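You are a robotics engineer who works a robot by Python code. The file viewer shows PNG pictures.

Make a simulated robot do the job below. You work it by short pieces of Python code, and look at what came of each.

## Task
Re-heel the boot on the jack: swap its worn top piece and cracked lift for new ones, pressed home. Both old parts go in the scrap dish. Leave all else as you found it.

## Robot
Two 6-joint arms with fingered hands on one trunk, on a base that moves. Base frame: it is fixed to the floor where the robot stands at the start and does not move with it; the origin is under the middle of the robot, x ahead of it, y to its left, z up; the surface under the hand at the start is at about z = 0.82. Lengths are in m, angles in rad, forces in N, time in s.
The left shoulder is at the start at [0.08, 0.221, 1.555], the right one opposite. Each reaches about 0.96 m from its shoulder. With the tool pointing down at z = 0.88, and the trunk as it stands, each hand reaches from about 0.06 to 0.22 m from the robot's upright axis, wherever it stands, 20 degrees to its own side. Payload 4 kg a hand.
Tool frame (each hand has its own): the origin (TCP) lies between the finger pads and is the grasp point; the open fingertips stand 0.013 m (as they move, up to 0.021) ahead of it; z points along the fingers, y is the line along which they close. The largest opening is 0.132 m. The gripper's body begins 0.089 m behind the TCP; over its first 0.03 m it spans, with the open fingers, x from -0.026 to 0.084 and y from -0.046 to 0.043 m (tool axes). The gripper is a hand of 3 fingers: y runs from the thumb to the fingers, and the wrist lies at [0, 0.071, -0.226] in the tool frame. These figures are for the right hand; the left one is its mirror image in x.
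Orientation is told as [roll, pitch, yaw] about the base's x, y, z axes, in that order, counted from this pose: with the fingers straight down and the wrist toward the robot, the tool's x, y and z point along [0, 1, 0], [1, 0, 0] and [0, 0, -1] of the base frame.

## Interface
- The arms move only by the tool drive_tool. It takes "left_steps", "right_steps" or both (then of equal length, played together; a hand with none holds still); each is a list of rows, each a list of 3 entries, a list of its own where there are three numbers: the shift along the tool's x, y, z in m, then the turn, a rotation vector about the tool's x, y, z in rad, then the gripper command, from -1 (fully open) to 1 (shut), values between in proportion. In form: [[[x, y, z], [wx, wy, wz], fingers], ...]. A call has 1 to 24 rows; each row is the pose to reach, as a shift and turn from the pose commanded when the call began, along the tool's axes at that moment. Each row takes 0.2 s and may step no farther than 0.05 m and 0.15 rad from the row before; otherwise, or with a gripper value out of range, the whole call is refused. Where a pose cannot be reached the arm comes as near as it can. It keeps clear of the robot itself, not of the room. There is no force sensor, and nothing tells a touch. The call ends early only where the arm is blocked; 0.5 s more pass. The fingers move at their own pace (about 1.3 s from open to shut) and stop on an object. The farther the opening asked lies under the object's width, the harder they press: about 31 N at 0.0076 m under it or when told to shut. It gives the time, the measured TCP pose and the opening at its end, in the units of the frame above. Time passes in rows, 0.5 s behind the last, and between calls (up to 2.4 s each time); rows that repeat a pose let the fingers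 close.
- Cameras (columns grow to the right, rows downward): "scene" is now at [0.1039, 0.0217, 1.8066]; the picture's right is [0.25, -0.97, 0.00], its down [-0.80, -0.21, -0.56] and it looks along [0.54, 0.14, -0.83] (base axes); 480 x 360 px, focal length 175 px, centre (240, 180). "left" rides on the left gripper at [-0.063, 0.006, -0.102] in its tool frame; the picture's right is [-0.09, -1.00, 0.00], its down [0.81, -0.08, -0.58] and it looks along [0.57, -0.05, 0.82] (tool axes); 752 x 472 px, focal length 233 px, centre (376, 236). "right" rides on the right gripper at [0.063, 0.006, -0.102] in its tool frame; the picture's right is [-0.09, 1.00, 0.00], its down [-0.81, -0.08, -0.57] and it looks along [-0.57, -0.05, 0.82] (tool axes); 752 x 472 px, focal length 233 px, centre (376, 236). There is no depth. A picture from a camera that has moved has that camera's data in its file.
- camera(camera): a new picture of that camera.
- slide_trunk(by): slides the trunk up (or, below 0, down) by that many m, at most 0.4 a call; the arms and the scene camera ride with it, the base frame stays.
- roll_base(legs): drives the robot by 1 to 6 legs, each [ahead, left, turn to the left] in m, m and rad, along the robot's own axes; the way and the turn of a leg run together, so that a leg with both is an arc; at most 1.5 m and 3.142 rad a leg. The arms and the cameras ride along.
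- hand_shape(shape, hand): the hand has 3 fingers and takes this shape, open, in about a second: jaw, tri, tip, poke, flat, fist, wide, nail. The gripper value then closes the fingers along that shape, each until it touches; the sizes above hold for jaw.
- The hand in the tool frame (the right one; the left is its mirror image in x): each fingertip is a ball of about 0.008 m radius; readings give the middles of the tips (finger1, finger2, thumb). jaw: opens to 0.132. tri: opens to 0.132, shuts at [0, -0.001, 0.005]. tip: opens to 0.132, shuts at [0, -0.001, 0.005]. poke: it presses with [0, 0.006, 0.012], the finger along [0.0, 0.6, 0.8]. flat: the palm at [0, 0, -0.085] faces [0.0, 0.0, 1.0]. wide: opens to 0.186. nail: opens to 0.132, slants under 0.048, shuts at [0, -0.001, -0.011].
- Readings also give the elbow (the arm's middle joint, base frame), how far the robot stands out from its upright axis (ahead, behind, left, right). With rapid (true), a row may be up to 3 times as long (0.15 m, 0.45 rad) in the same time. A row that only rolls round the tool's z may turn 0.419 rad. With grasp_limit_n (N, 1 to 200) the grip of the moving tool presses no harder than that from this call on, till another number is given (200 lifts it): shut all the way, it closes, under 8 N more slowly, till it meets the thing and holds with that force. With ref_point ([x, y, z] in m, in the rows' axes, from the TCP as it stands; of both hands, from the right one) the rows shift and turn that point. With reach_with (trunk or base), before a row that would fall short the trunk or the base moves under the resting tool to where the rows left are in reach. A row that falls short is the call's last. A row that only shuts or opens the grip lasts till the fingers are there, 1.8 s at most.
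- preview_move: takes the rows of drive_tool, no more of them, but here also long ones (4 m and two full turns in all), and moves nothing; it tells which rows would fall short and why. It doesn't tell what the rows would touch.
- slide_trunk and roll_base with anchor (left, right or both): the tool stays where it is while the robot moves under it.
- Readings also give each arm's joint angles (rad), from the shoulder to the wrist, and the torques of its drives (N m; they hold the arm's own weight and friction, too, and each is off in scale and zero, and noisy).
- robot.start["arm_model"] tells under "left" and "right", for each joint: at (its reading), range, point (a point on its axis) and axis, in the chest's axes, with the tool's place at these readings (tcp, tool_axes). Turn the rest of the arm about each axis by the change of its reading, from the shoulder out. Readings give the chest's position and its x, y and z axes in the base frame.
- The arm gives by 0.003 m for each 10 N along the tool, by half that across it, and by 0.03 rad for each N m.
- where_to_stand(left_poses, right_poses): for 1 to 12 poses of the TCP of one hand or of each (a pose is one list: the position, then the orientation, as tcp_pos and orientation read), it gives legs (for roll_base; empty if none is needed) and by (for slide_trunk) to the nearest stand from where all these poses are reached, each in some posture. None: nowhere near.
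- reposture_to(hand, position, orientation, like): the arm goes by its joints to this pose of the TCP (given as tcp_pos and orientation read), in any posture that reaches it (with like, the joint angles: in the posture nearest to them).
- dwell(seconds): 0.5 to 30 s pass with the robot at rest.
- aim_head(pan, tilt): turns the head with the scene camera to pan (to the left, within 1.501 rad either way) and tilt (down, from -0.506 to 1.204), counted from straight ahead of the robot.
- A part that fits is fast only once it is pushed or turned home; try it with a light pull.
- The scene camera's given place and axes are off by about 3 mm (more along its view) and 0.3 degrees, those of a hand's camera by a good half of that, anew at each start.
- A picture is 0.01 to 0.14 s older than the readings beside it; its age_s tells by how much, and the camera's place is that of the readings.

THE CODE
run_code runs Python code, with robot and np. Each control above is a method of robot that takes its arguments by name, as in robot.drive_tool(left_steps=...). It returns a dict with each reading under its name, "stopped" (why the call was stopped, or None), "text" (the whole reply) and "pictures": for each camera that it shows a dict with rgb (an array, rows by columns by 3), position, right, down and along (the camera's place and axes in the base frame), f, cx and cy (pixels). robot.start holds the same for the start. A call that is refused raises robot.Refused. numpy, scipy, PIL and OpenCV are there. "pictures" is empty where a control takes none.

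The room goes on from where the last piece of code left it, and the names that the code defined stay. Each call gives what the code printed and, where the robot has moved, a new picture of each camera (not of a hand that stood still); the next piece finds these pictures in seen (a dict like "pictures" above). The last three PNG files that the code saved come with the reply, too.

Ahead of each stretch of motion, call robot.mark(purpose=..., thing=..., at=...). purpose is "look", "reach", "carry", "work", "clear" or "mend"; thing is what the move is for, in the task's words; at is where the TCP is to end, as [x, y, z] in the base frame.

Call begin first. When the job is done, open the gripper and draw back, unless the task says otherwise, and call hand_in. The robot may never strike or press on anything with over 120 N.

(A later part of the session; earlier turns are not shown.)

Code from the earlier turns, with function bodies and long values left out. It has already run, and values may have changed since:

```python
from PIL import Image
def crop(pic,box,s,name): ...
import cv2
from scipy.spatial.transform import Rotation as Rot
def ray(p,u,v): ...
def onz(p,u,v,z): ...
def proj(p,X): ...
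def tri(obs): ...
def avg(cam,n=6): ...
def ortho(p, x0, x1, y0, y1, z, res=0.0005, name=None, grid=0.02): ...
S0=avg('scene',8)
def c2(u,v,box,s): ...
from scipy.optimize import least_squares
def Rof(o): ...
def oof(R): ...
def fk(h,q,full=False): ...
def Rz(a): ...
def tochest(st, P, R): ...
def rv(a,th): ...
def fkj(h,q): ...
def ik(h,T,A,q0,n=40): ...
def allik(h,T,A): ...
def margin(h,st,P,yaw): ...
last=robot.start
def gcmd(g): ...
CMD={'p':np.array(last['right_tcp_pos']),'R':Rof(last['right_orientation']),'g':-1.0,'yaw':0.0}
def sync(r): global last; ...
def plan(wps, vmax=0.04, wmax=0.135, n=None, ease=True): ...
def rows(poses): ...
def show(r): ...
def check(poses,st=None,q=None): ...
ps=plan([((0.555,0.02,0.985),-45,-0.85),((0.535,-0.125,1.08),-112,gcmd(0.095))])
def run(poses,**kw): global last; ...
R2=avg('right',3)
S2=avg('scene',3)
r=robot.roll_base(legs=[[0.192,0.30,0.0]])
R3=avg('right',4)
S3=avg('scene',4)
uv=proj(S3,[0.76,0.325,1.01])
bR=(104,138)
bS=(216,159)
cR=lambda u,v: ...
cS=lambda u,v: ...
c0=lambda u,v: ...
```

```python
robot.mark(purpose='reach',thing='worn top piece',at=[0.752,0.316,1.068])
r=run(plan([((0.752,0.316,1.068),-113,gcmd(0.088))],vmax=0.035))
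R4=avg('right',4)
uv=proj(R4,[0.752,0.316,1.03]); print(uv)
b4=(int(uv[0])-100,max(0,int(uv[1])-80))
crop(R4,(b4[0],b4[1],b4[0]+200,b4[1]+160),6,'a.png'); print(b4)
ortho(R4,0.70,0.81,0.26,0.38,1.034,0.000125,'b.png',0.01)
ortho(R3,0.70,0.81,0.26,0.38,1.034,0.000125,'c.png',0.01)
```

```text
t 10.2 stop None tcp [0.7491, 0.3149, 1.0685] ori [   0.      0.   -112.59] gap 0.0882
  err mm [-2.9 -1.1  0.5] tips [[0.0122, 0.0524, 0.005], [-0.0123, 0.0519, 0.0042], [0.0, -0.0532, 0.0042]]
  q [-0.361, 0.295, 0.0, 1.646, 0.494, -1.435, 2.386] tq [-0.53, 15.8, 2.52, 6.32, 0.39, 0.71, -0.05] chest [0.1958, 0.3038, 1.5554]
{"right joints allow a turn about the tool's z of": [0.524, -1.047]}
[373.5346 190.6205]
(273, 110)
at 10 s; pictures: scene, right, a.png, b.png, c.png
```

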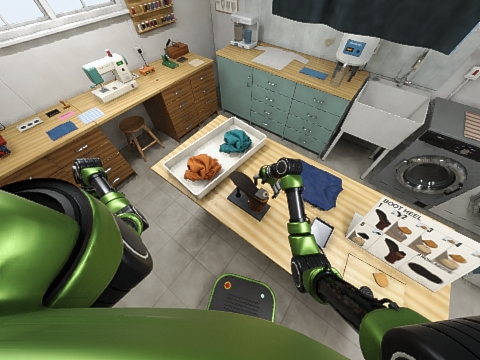

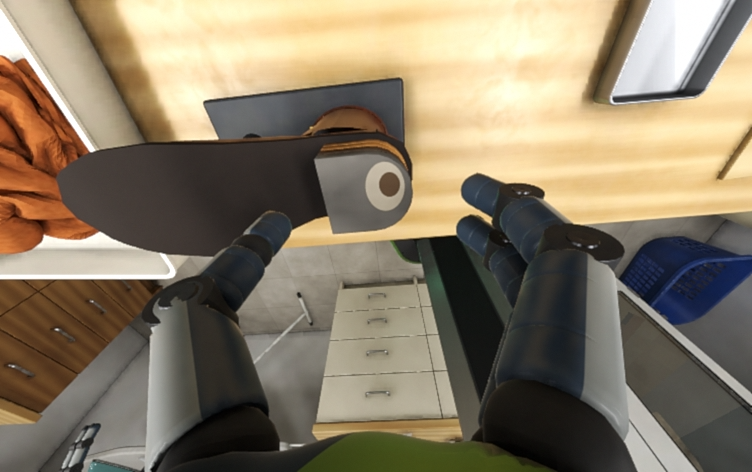

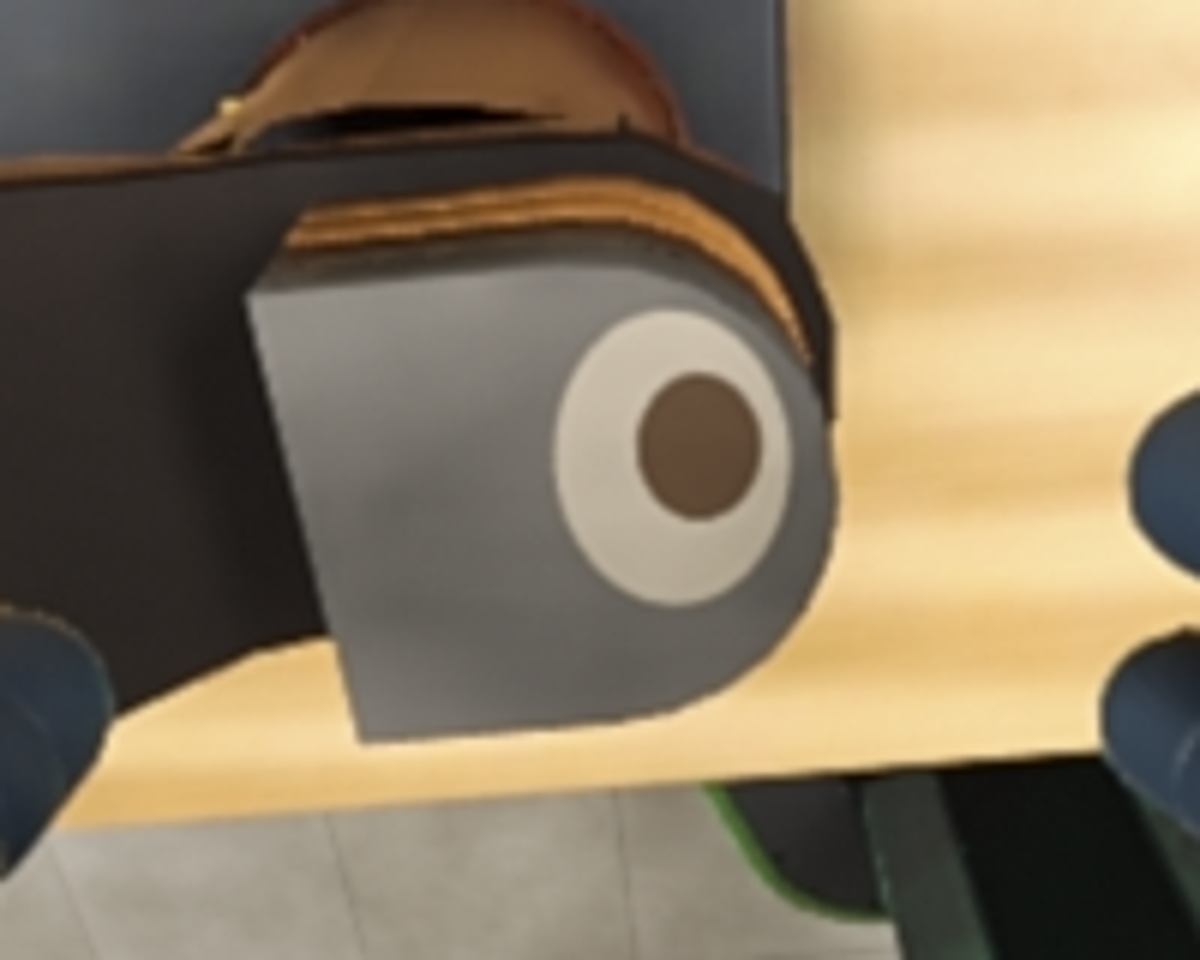

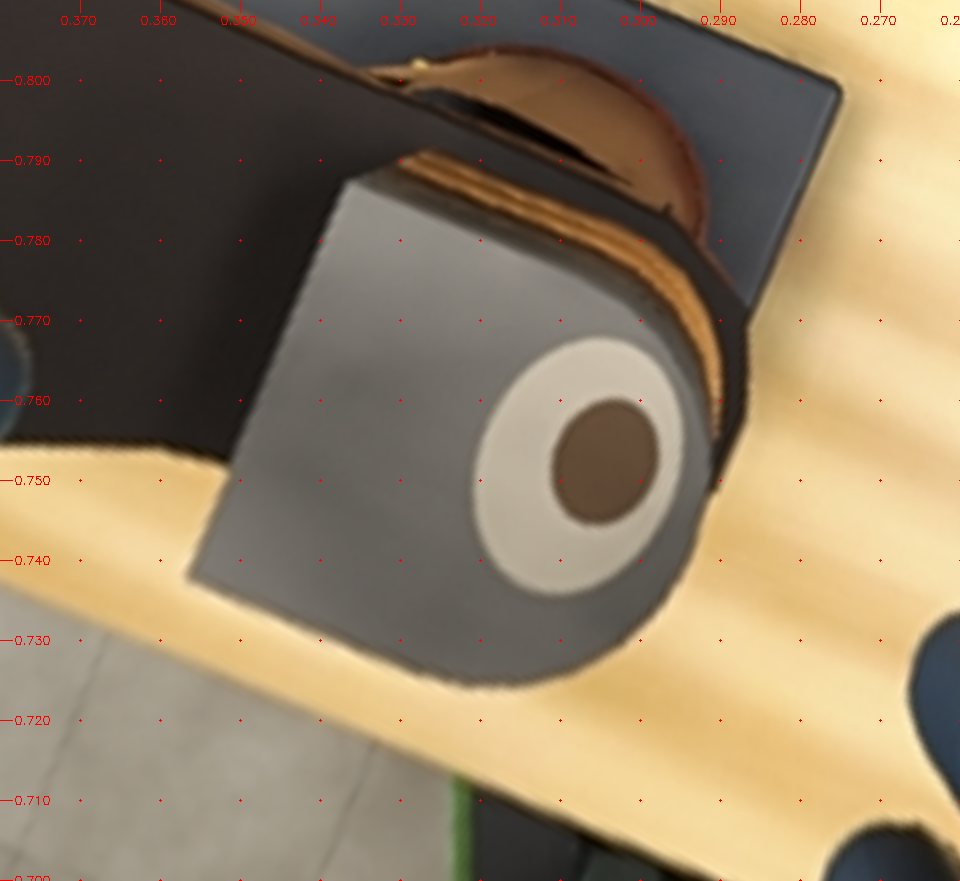

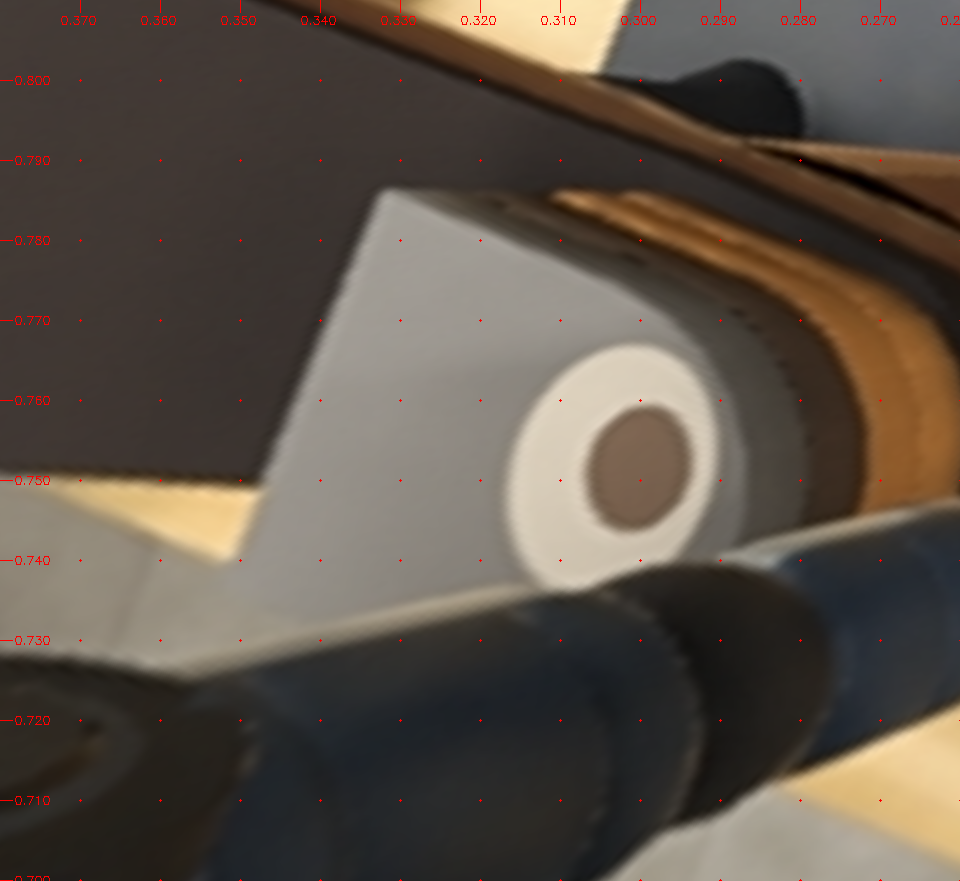

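```python
c4=lambda u,v:(b4[0]+u/6,b4[1]+v/6)
print(R3['position'],R4['position'], r['pictures']['right']['position'] if r['pictures'] else None)
Xc,e=tri([(R3,*cR(263,440)),(R4,*c4(246,295))]);print('far corner',Xc,e)
print('spot',tri([(R3,*cR(676,551)),(R4,*c4(700,446))]))
print('lift2 top corner',tri([(R3,*cR(378,376)),(R4,*c4(284,247))]))
print('lift1 top corner',tri([(R3,*cR(422,344)),(R4,*c4(295,226))]))
# side elevation of the stack on the far side / back from R3
def onplane(p,u,v,P0,n):
    d=ray(p,u,v);o=np.array(p['position']);return o+d*((np.array(P0)-o)@n)/(d@n)
for z in (1.030,1.031,1.032):
    A=onz(R4,*c4(246,295),z);B=onz(R4,*c4(361,743),z);print(z,A,B,np.linalg.norm(A-B),np.degrees(np.arctan2(*(A-B)[1::-1])))
def elev(p,P0,d,s0,s1,z0,z1,res,name):
    ss=np.arange(s0,s1,res);zs=np.arange(z1,z0,-res);Z,S=np.meshgrid(zs,ss,indexing='ij')
    X=np.stack([P0[0]+S*d[0],P0[1]+S*d[1],Z],-1);uv=proj(p,X).astype(np.float32)
    im=cv2.remap(np.ascontiguousarray(p['rgb']),uv[...,0]-.5,uv[...,1]-.5,cv2.INTER_CUBIC)
    for z in np.arange(np.ceil(z0/.005)*.005,z1,.005):
        rr=int(round((z1-z)/res));cv2.line(im,(0,rr),(20,rr),(255,0,0),1);cv2.putText(im,'%.3f'%z,(22,rr+4),0,.45,(255,0,0),1)
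    Image.fromarray(im).save(name)
ax=np.array([np.cos(np.radians(67.6)),np.sin(np.radians(67.6)),0]); lat=np.array([ax[1],-ax[0],0])
zt=Xc[2]
A=onz(R4,*c4(246,295),zt);B=onz(R4,*c4(361,743),zt);M=(A+B)/2
bk=onz(R4,*c4(836,500),zt); print('mid breast',M,'length',(M-bk)@ax)
elev(R3,M-ax*((M-bk)@ax),lat,-0.03,0.03,0.98,1.045,0.0001,'a.png')
```

```text
[0.7832 0.1448 1.1837] [0.8074 0.2848 1.172 ] None
far corner [0.7866 0.3387 1.0283] [array([-0.0758, -0.0943]), array([0.0547, 0.1527])]
spot (array([0.7507, 0.3048, 1.0293]), [array([0.0214, 0.0502]), array([-0.0116, -0.0458])])
lift2 top corner (array([0.7861, 0.3389, 1.009 ]), [array([-0.1325, -0.1839]), array([0.098 , 0.2689])])
lift1 top corner (array([0.7864, 0.3394, 0.9993]), [array([0.0323, 0.0591]), array([-0.0243, -0.0506])])
1.03 [0.7869 0.3381 1.03  ] [0.7358 0.3587 1.03  ] 0.05515957374303412 -22.00979053119698
1.031 [0.7871 0.3377 1.031 ] [0.7363 0.3582 1.031 ] 0.05477112604061841 -22.00979053119691
1.032 [0.7872 0.3373 1.032 ] [0.7368 0.3577 1.032 ] 0.05438267833820261 -22.009790531196934
mid breast [0.7608 0.3492 1.0283] length 0.05952049464510385
at 10 s; pictures: a.png
```

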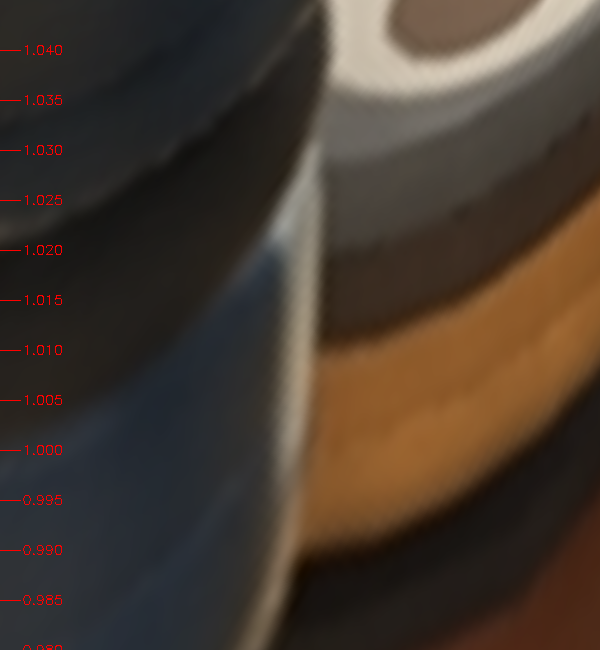

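```python
ax=np.array([np.cos(np.radians(68)),np.sin(np.radians(68)),0]); lat=np.array([ax[1],-ax[0],0])
HB=np.array([0.7610,0.3490,0])   # breast midpoint
G=HB-ax*0.0295
sync(r)
def hold(g,n=1): return [(CMD['p'].copy(),CMD['R'].copy(),g,CMD['yaw'])]*n
def withgrip(ps,g,n=1): return ps+[(ps[-1][0],ps[-1][1],g,ps[-1][3])]*n
tg=G+[0,0,1.030]; print(tg)
robot.mark(purpose='reach',thing='worn top piece',at=list(map(float,tg)))
ps=plan([(G+[0,0,1.05],-112,gcmd(0.084)),(tg,-112,gcmd(0.078))],vmax=0.015)
r=run(withgrip(ps,gcmd(0.045)))
R5=avg('right',3)
crop(R5,(256,130,496,330),5,'a.png')
```

```text
[0.7499 0.3216 1.03  ]
t 12.7 stop None tcp [0.7529, 0.3211, 1.0308] ori [   0.      0.23 -112.53] gap 0.0525
  err mm [ 3.  -0.5  0.8] tips [[0.0125, 0.0351, 0.0057], [-0.0114, 0.0369, 0.0049], [-0.0004, -0.032, 0.003]]
  q [-0.372, 0.283, 0.0, 1.55, 0.503, -1.333, 2.339] tq [-0.21, 14.69, 2.5, 6.51, 0.5, 0.55, 0.07] chest [0.1961, 0.3041, 1.5554]
{"right joints allow a turn about the tool's z of": [0.524, -1.222]}
at 13 s; pictures: scene, right, a.png
```

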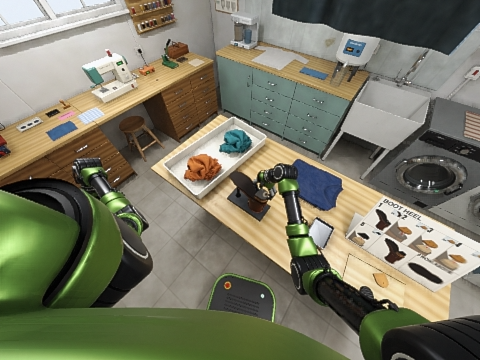

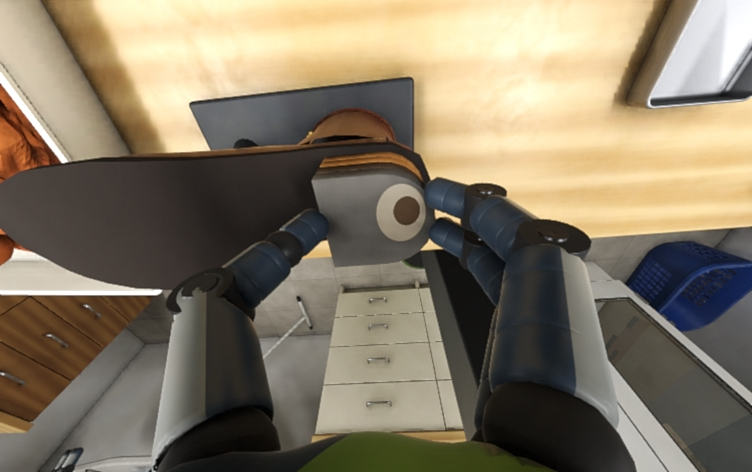

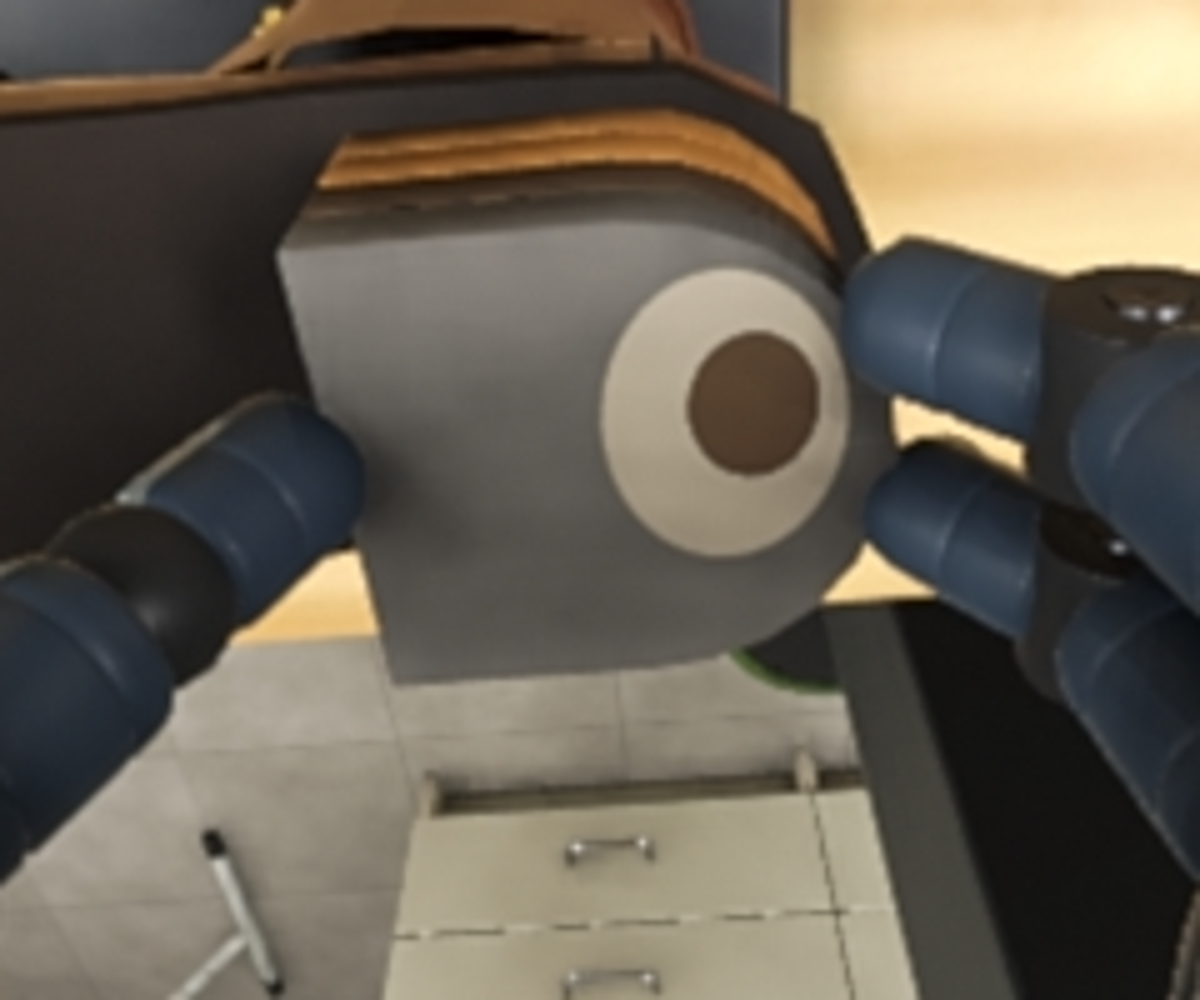

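```python
c5=lambda u,v:(256+u/5,130+v/5)
print(tri([(R3,*cR(263,440)),(R4,*c4(246,295)),(R5,*c5(276,254))]))
print(tri([(R4,*c4(361,743)),(R5,*c5(396,686))]))
print(tri([(R3,*cR(676,551)),(R4,*c4(700,446)),(R5,*c5(754,402))]))
A=onz(R5,*c5(276,254),1.029);B=onz(R5,*c5(396,686),1.029);print(A,B,np.linalg.norm(A-B),(A+B)/2,np.degrees(np.arctan2(*(A-B)[1::-1])))
def tipsW(r): 
    return np.array(r['right_tcp_pos'])+np.array(r['right_fingertips'])@Rof(r['right_orientation']).T
T=tipsW(r); print(T, [( (t-HB)@ax,(t-HB)@lat) for t in T])
def overlay(p,box,s,name,circles=(),lines=()):
    im=np.array(Image.fromarray(p['rgb']).crop(box).resize((int((box[2]-box[0])*s),int((box[3]-box[1])*s)),Image.BICUBIC))
    for X,rad in circles:
        d=X-p['position'];d/=np.linalg.norm(d);e1=np.cross(d,[0,0,1.]);e1/=np.linalg.norm(e1);e2=np.cross(d,e1)
        th=np.linspace(0,2*np.pi,40)[:,None];lines=list(lines)+[X+rad*(np.cos(th)*e1+np.sin(th)*e2)]
    for Lx in lines:
        uv=(proj(p,Lx)-box[:2])*s; cv2.polylines(im,[np.round(uv*8).astype(np.int32)],False,(0,255,0),1,cv2.LINE_AA,3)
    Image.fromarray(im).save(name)
overlay(R5,(256,130,496,330),5,'a.png',[(t,0.008) for t in T])
overlay(R4,(236,130,536,330),4,'b.png',[(t,0.008) for t in np.array([0.7491, 0.3149, 1.0685])+np.array([[0.0122, 0.0524, 0.005], [-0.0123, 0.0519, 0.0042], [0.0, -0.0532, 0.0042]])@Rof([0,0,np.radians(-112.59)]).T])
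print(R5['position'])
```

```text
(array([0.7868, 0.3392, 1.0277]), [array([-0.2108, -0.4124]), array([-0.62  , -0.0749]), array([0.9744, 0.792 ])])
(array([0.7337, 0.3613, 1.0257]), [array([-0.4109,  0.0122]), array([ 0.4694, -0.0327])])
(array([0.7509, 0.3052, 1.0285]), [array([ 0.0762, -0.4776]), array([-0.6898, -0.4929]), array([0.7645, 1.3666])])
[0.7876 0.3388 1.029 ] [0.7362 0.3594 1.029 ] 0.05539364759335108 [0.7619 0.3491 1.029 ] -21.8213222015546
[[0.751  0.2839 1.025 ]
 [0.7282 0.2914 1.0258]
 [0.7648 0.3508 1.0279]] [(np.float64(-0.06409355650110507), np.float64(0.015117003356680704)), (np.float64(-0.06567604181407713), np.float64(-0.008798623720851023)), (np.float64(0.003111329519211892), np.float64(0.0028368556002576818))]
[0.8103 0.2917 1.1339]
at 13 s; pictures: a.png, b.png
```

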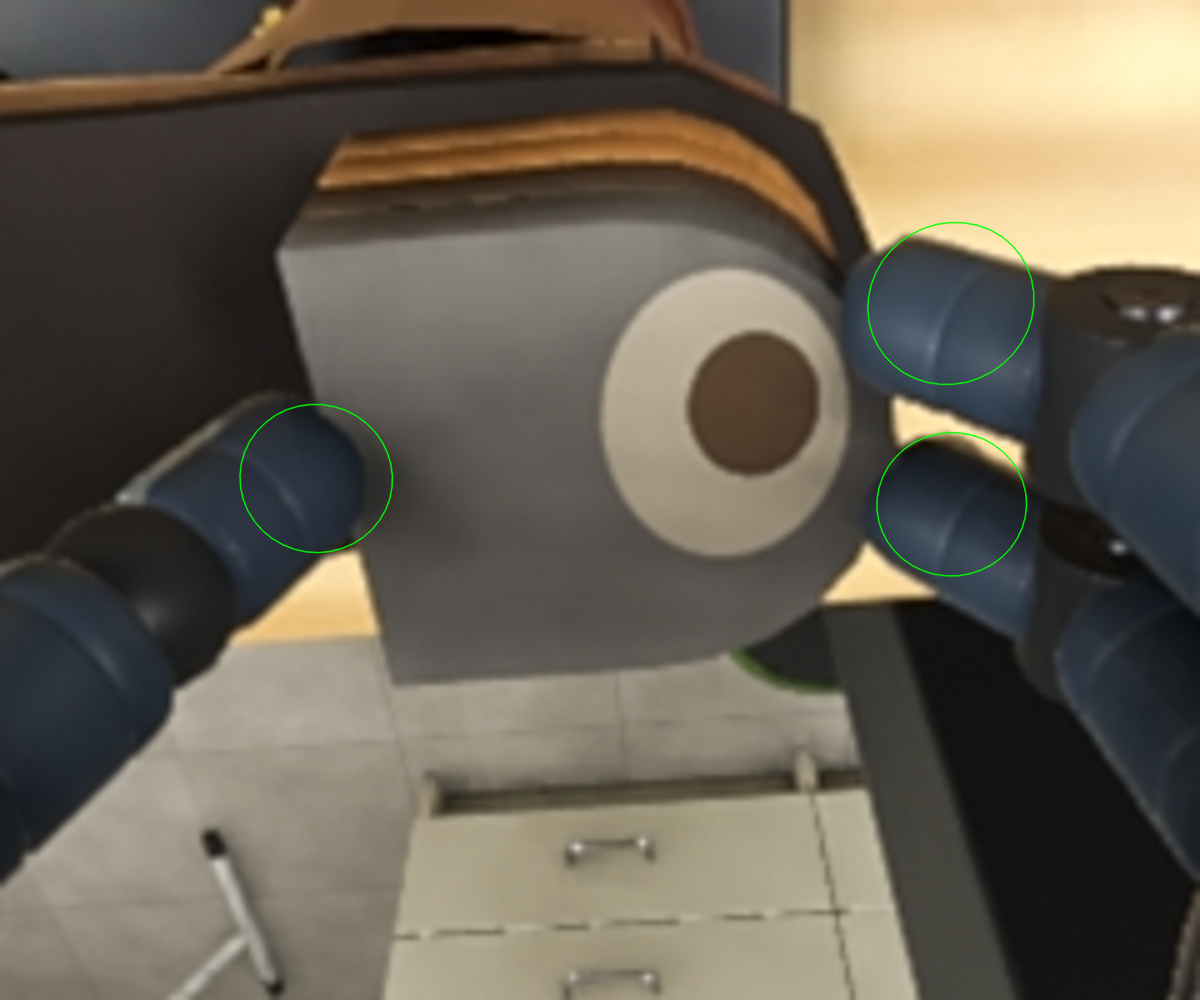

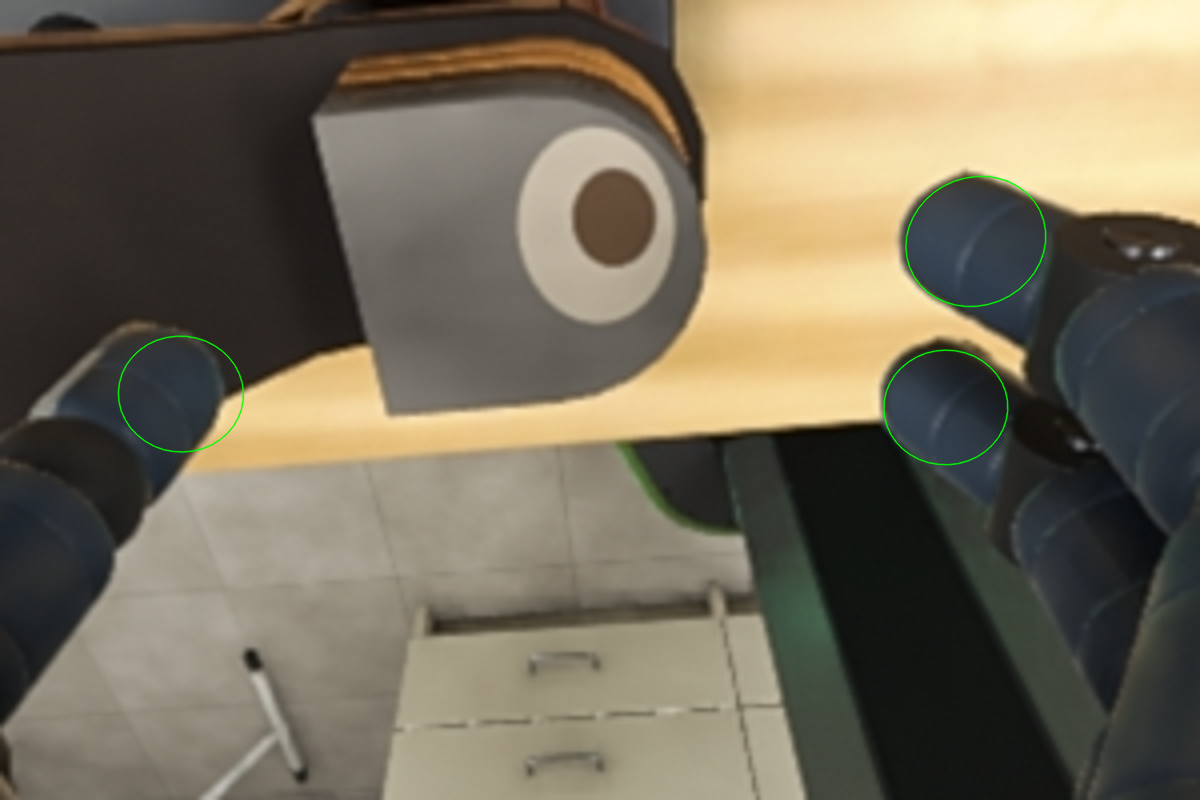

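```python
robot.mark(purpose='reach',thing='worn top piece',at=[0.7503,0.3221,1.0275])
tg2=CMD['p']+np.array([0,0,-0.0032])-lat*0.0025
ps=hold(gcmd(0.068))+[(tg2,CMD['R'].copy(),gcmd(0.068),CMD['yaw'])]*2
r=run(withgrip(ps,gcmd(0.045)))
R6=avg('right',3);T=tipsW(r); print(T, [( (t-HB)@ax,(t-HB)@lat) for t in T])
overlay(R6,(256,130,496,330),5,'a.png',[(t,0.008) for t in T])
```

```text
t 15.5 stop None tcp [0.7489, 0.3234, 1.0263] ori [  -0.06   -0.06 -112.76] gap 0.0523
  err mm [ 1.3  0.8 -0.5] tips [[0.0119, 0.0346, 0.005], [-0.0115, 0.0359, 0.005], [0.0005, -0.0327, 0.0033]]
  q [-0.377, 0.278, 0.0, 1.546, 0.496, -1.326, 2.342] tq [-0.31, 16.3, 2.46, 6.86, 0.33, 0.63, -0.08] chest [0.1962, 0.3043, 1.5553]
{"right joints allow a turn about the tool's z of": [0.524, -1.222]}
[[0.7465 0.2869 1.0213]
 [0.7244 0.2947 1.0213]
 [0.762  0.3534 1.023 ]] [(np.float64(-0.06302799292753526), np.float64(0.009807103462696354)), (np.float64(-0.06401825331333089), np.float64(-0.013608036389098353)), (np.float64(0.004418602942876134), np.float64(-0.0006997346088380589))]
at 15 s; pictures: scene, right, a.png
```

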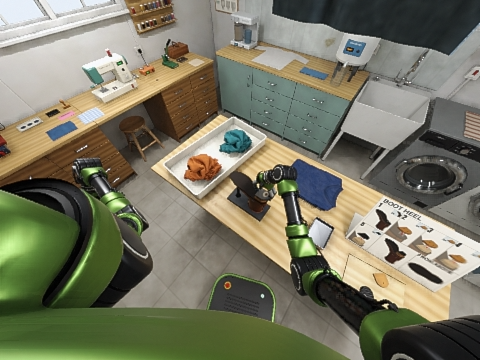

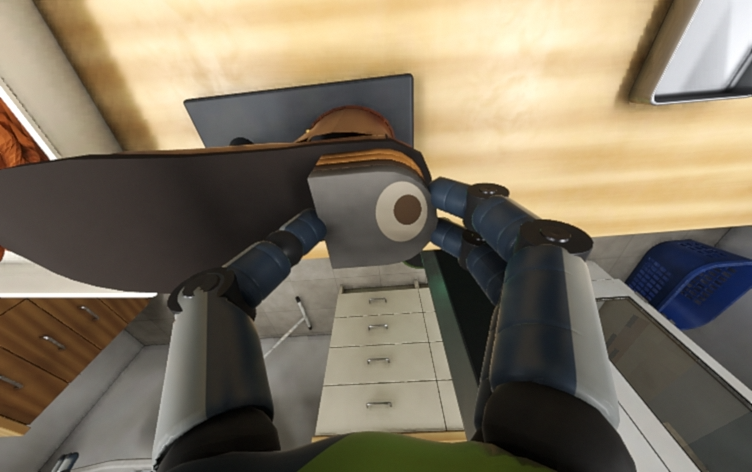

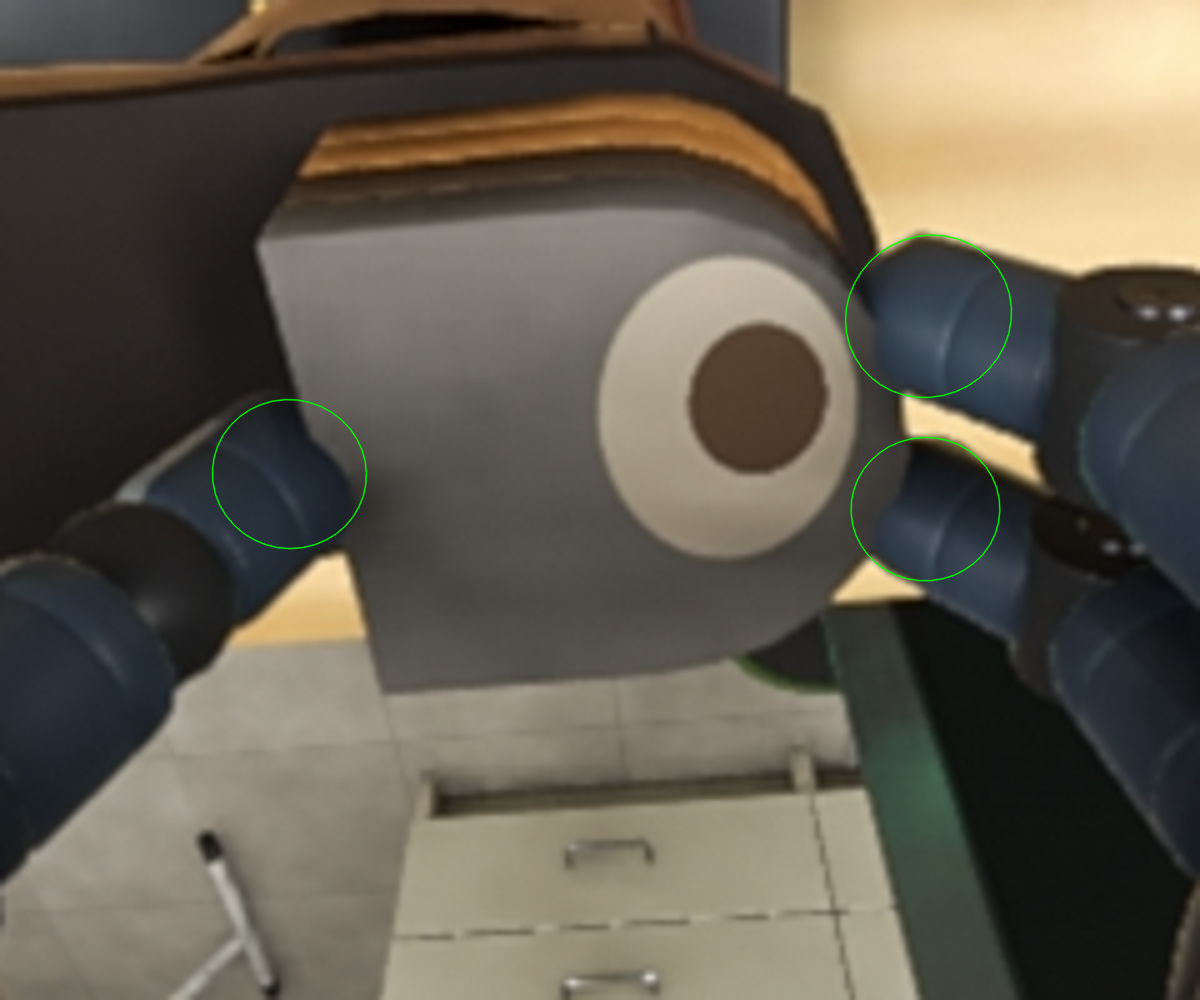

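```python
p0=CMD['p'].copy()
robot.mark(purpose='work',thing='worn top piece',at=list(map(float,p0+[0,0,0.016])))
ps=[(p0+[0,0,z],CMD['R'].copy(),gcmd(0.045),CMD['yaw']) for z in (0.003,0.007,0.0115,0.016)]
r=run(ps)
R7=avg('right',3);T=tipsW(r)
crop(R7,(256,110,496,310),5,'a.png')
```

```text
t 16.9 stop None tcp [0.7493, 0.3224, 1.0436] ori [   0.      0.11 -112.7 ] gap 0.0279
  err mm [ 1.7 -0.2  0.8] tips [[0.0118, 0.0112, -0.0013], [-0.0115, 0.0121, -0.0014], [0.0002, -0.0049, -0.0055]]
  q [-0.375, 0.284, 0.0, 1.587, 0.494, -1.365, 2.363] tq [-0.84, 15.84, 2.1, 5.83, 0.26, 0.68, -0.03] chest [0.1957, 0.3039, 1.5554]
{"right joints allow a turn about the tool's z of": [0.524, -1.222]}
at 17 s; pictures: scene, right, a.png
```

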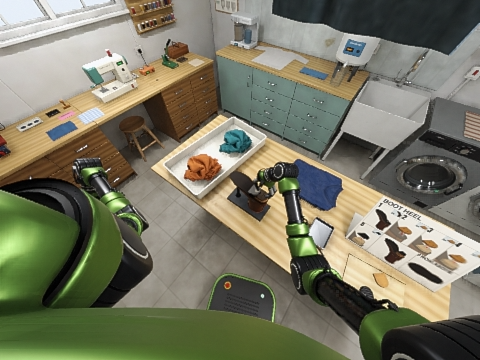

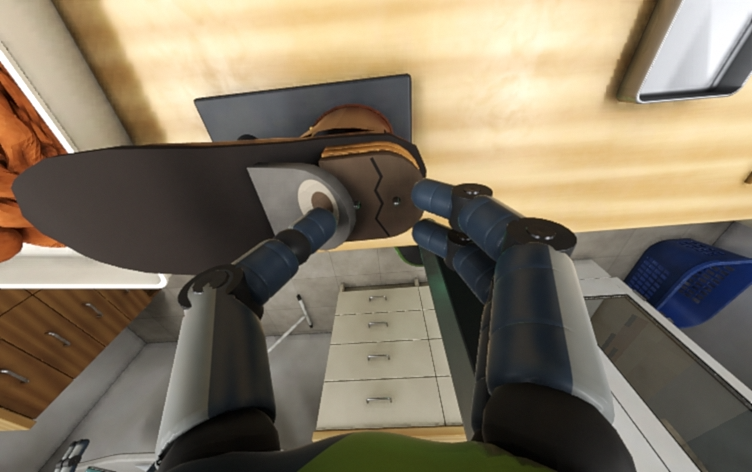

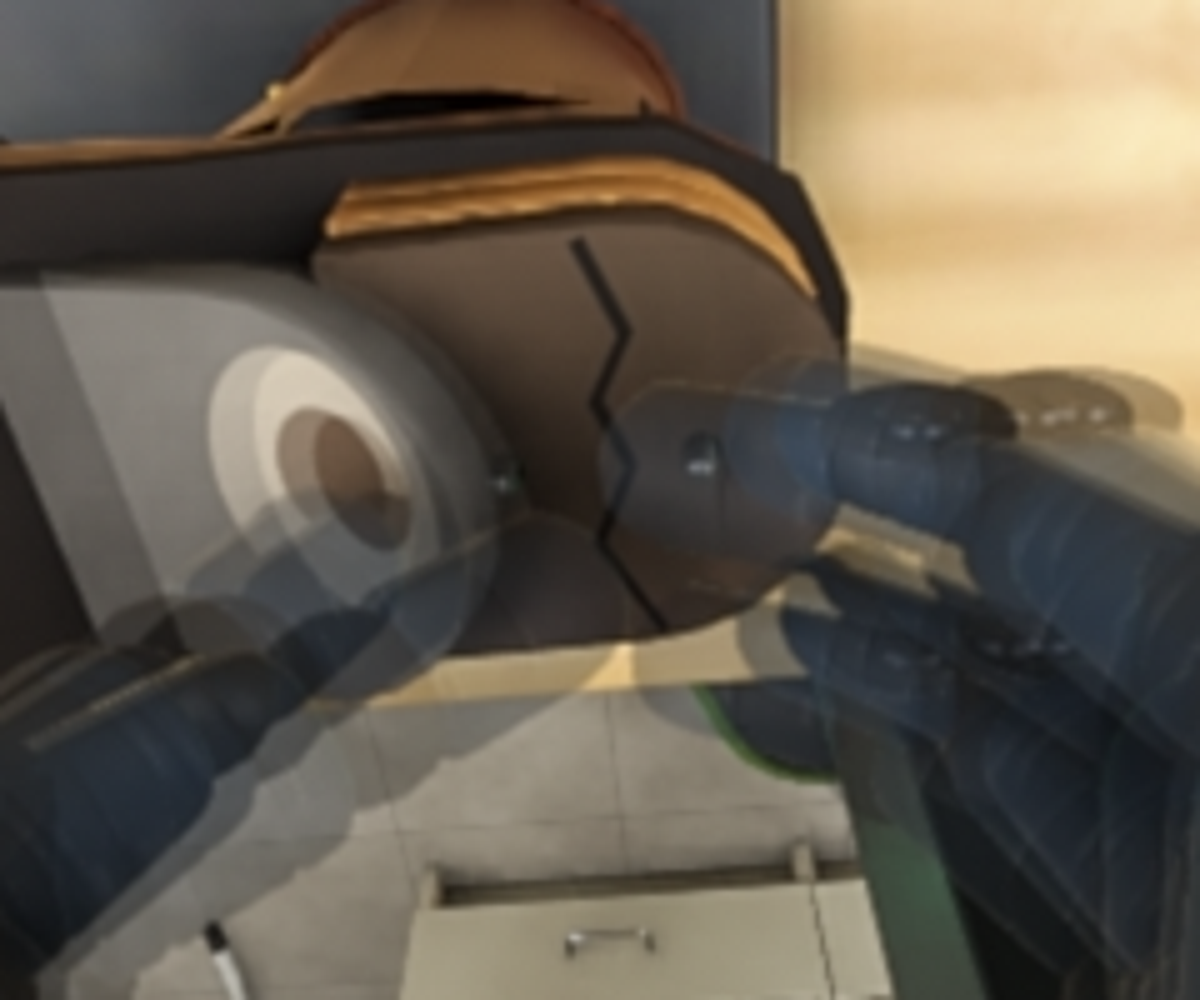

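```python
a=robot.camera(camera='right'); show(a) if 'right_tcp_pos' in a else print(a['text'])
R8=avg('right',3); S8=avg('scene',3)
crop(R8,(206,110,496,310),4,'a.png')
crop(S8,(216,159,296,239),12,'b.png')
Image.fromarray(R8['rgb']).save('c.png')
```

```text
taken
at 17 s; pictures: a.png, b.png, c.png
```

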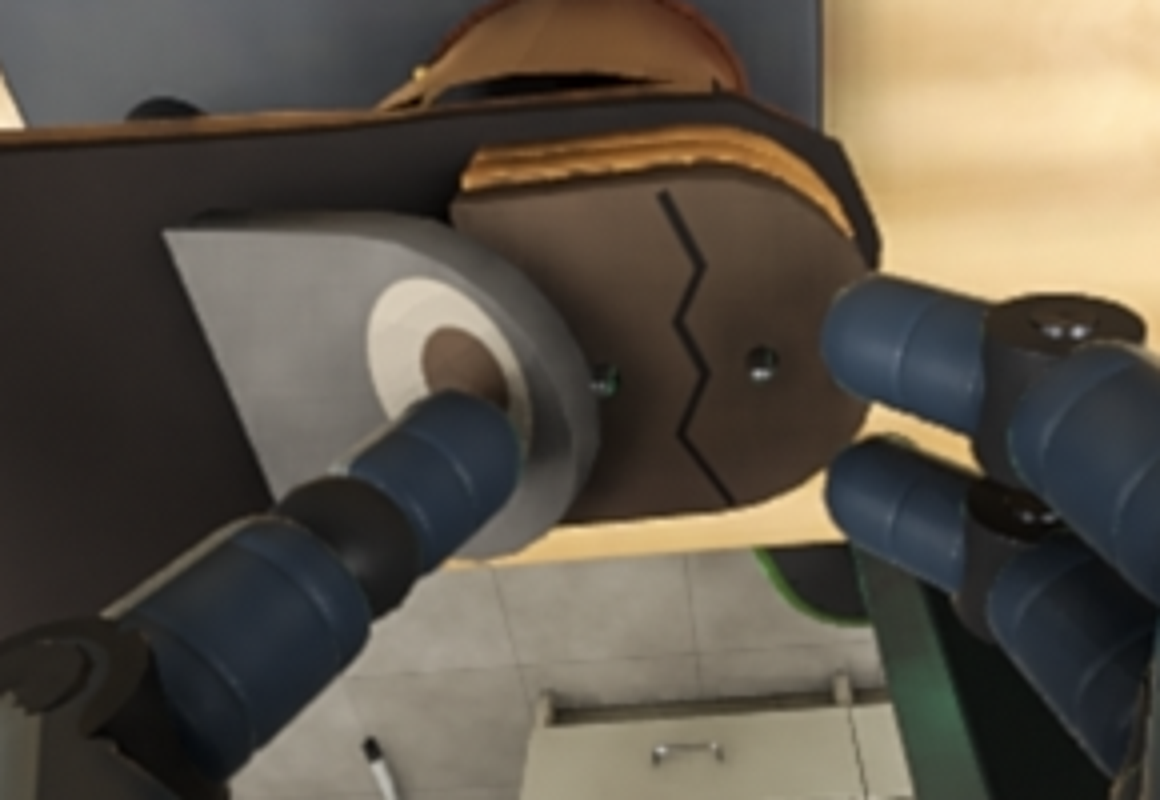

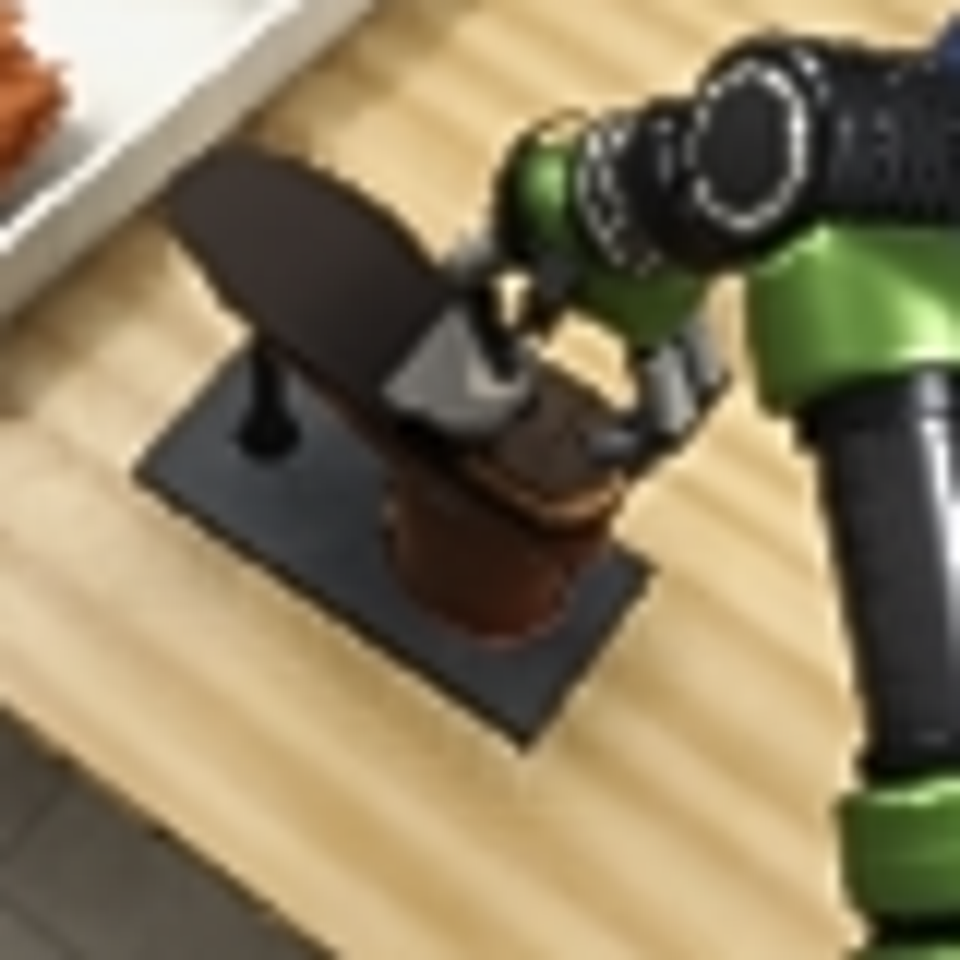

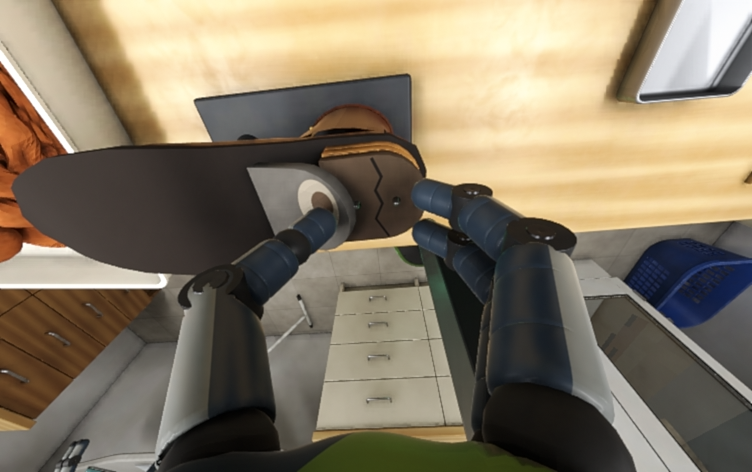

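```python
from scipy.ndimage import map_coordinates, gaussian_filter
# part frame: origin breast midpoint on top face; x = toward toe (ax), y = left of it (-lat), z up
def Dshape(W=0.0555,Ln=0.0595,n=1,z=0.0):
    Rr=W/2; c=-(Ln-Rr); th=np.linspace(np.pi/2,3*np.pi/2,41)
    br=np.c_[np.zeros(21),np.linspace(-Rr,Rr,21)]
    s1=np.c_[np.linspace(0,c,13),np.full(13,Rr)]
    arc=np.c_[c+Rr*np.cos(th),Rr*np.sin(th)]
    s2=np.c_[np.linspace(c,0,13),np.full(13,-Rr)]
    return [np.c_[k,np.full(len(k),z)] for k in (br,s1,arc,s2)]
def pose(x): return np.array(x[:3]),Rot.from_euler('xyz',x[3:6]).as_matrix()
def W_(x,P): t,R=pose(x); return np.asarray(P)@R.T+t
def edges(p,curve,rng=3.0,mask=None,thr=4):
    img=gaussian_filter(p['rgb'].astype(float),(0.6,0.6,0))
    uv=proj(p,curve); tg=np.gradient(uv,axis=0); tg/=np.linalg.norm(tg,axis=1)[:,None]; nr=np.c_[-tg[:,1],tg[:,0]]
    ds=np.arange(-rng,rng+.01,0.1); out=[]
    for i in range(1,len(uv)-1):
        if mask is not None and not mask(*uv[i]): continue
        q=uv[i]+ds[:,None]*nr[i]
        pr=np.stack([map_coordinates(img[...,c],[q[:,1]-.5,q[:,0]-.5],order=3,prefilter=False) for c in range(3)],1)
        g=np.linalg.norm(np.gradient(pr,0.1,axis=0),axis=1); k=g.argmax()
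        if 1<k<len(ds)-2 and g[k]>thr: out.append((i,q[k],nr[i]))
    return out
def fit(model,x0,free,views,rngs=(4,2.5,1.5),prior=None):
    # model(x)->dict name->curve (world); views: list of (pic,[names],mask)
    x=np.array(x0,float)
    for rg in rngs:
        cs=model(x); E=[(p,nm,edges(p,cs[nm],rg,mask)) for p,names,mask in views for nm in names]
        E=[(p,nm,np.array([e[0] for e in es]),np.array([e[1] for e in es]),np.array([e[2] for e in es])) for p,nm,es in E if es]
        def f(y):
            xx=x.copy();xx[free]=y;cs=model(xx)
            rr=np.concatenate([((proj(p,cs[nm][i])-q)*nr).sum(1) for p,nm,i,q,nr in E])
            return rr if prior is None else np.r_[rr,prior(xx)]
        s=least_squares(f,x[free],loss='soft_l1',f_scale=0.3,x_scale=0.001); x[free]=s.x
    print('fit n',len(s.fun),'rms px',np.sqrt(np.mean(s.fun**2)).round(2),'med',np.median(np.abs(s.fun)).round(2))
    return x
def Dm(x):
    D=Dshape(x[6],x[7]); return dict(zip(('br','near','arc','far'),[W_(x,d) for d in D]))
x=fit(Dm,[0.761,0.349,1.0285,0,0,np.radians(68),0.0555,0.0595],[0,1,2,5,6,7],[(R4,['br','near','arc','far'],None),(R3,['br','far'],None),(R5,['br','near','far'],None)])
print(x,np.degrees(x[5])); XH=x.copy()
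# wear spots in the part frame
def ell(c,a,b,ph):
    th=np.linspace(0,2*np.pi,50); return np.c_[c[0]+a*np.cos(th)*np.cos(ph)-b*np.sin(th)*np.sin(ph),c[1]+a*np.cos(th)*np.sin(ph)+b*np.sin(th)*np.cos(ph),np.zeros(50)]
t,Rm=pose(XH)
sp=[]
for pt,a_,b_ in (((672,457),0.0127,0.017),((700,446),0.0066,0.008)):
    c=Rm.T@(onz(R4,*c4(*pt),XH[2])-t)
    sp.append(fit(lambda y:{'e':W_(XH,ell(y[:2],y[2],y[3],0))},[c[0],c[1],a_,b_],[0,1,2,3],[(R4,['e'],None)]))
print(sp)
def Old(x):
    d=Dm(x); d['e1']=W_(x,ell(sp[0][:2],sp[0][2],sp[0][3],0)); d['e2']=W_(x,ell(sp[1][:2],sp[1][2],sp[1][3],0)); return d
c8=lambda u,v:(206+u/4,110+v/4)
# initial by hand points
Rr=XH[6]/2
def f(y):
    xx=np.r_[y,XH[6:]]; cs=Old(xx)
    def dist(p,nm,uv):
        P=proj(p,cs[nm]); P=np.concatenate([np.linspace(P[i],P[i+1],10) for i in range(len(P)-1)]); return np.linalg.norm(P-uv,axis=1).min()
    o=list(proj(R8,W_(xx,[0,-Rr,0]))-c8(163,232))+list(2*(proj(S8,W_(xx,[0,Rr,0]))-cS(385,398)))
    o+=[dist(R8,'br',c8(275,500)),dist(R8,'far',c8(280,232)),dist(R8,'e1',c8(366,340)),dist(R8,'e1',c8(420,277)),dist(R8,'e1',c8(500,335)),dist(R8,'e2',c8(421,360)),dist(R8,'e2',c8(455,325))]
    return o
s=least_squares(f,[0.772,0.378,1.0,0,0.6,np.radians(68)],x_scale=[.001]*3+[.02]*3); print(s.x,np.degrees(s.x[3:]),s.fun.round(1))
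mask8=lambda u,v: not (v>110+ (385 if u>206+420/4 else 440)/4 and u>206+270/4)
XO=fit(Old,np.r_[s.x,XH[6:]],[0,1,2,3,4,5],[(R8,['br','far','e1','e2'],mask8)],rngs=(2,1.5)); print(XO,np.degrees(XO[3:6]))
xl=XH.copy(); xl[2]-=0.0095; xl2=XH.copy(); xl2[2]-=0.0195
overlay(R8,(206,110,496,310),4,'a.png',lines=list(Old(XO).values())+[W_(XO,d) for d in Dshape(*XO[6:],z=-0.0095)]+list(Dm(xl).values())+[Dm(xl2)['far']])
overlay(S8,(216,159,296,239),12,'b.png',lines=list(Dm(XO).values())+list(Dm(xl).values()))
```

```text
fit n 135 rms px 0.37 med 0.21
[0.761  0.3496 1.0285 0.     0.     1.1803 0.0557 0.0603] 67.62620297934046
fit n 48 rms px 0.06 med 0.01
fit n 48 rms px 0.06 med 0.03
[array([-0.0422, -0.005 ,  0.0128,  0.0171]), array([-0.0452, -0.0068,  0.0067,  0.0084])]
[0.775  0.3857 1.0194 0.069  0.401  1.2417] [ 3.955  22.9752 71.144 ] [-0.1  0.2 -0.6 -0.1  0.1  0.4  0.2  0.5  0.1  0.1  0.8]
fit n 76 rms px 0.12 med 0.08
[0.7756 0.3895 1.0132 0.0061 0.3392 1.1811 0.0557 0.0603] [ 0.3487 19.4359 67.6699]
at 17 s; pictures: a.png, b.png
```

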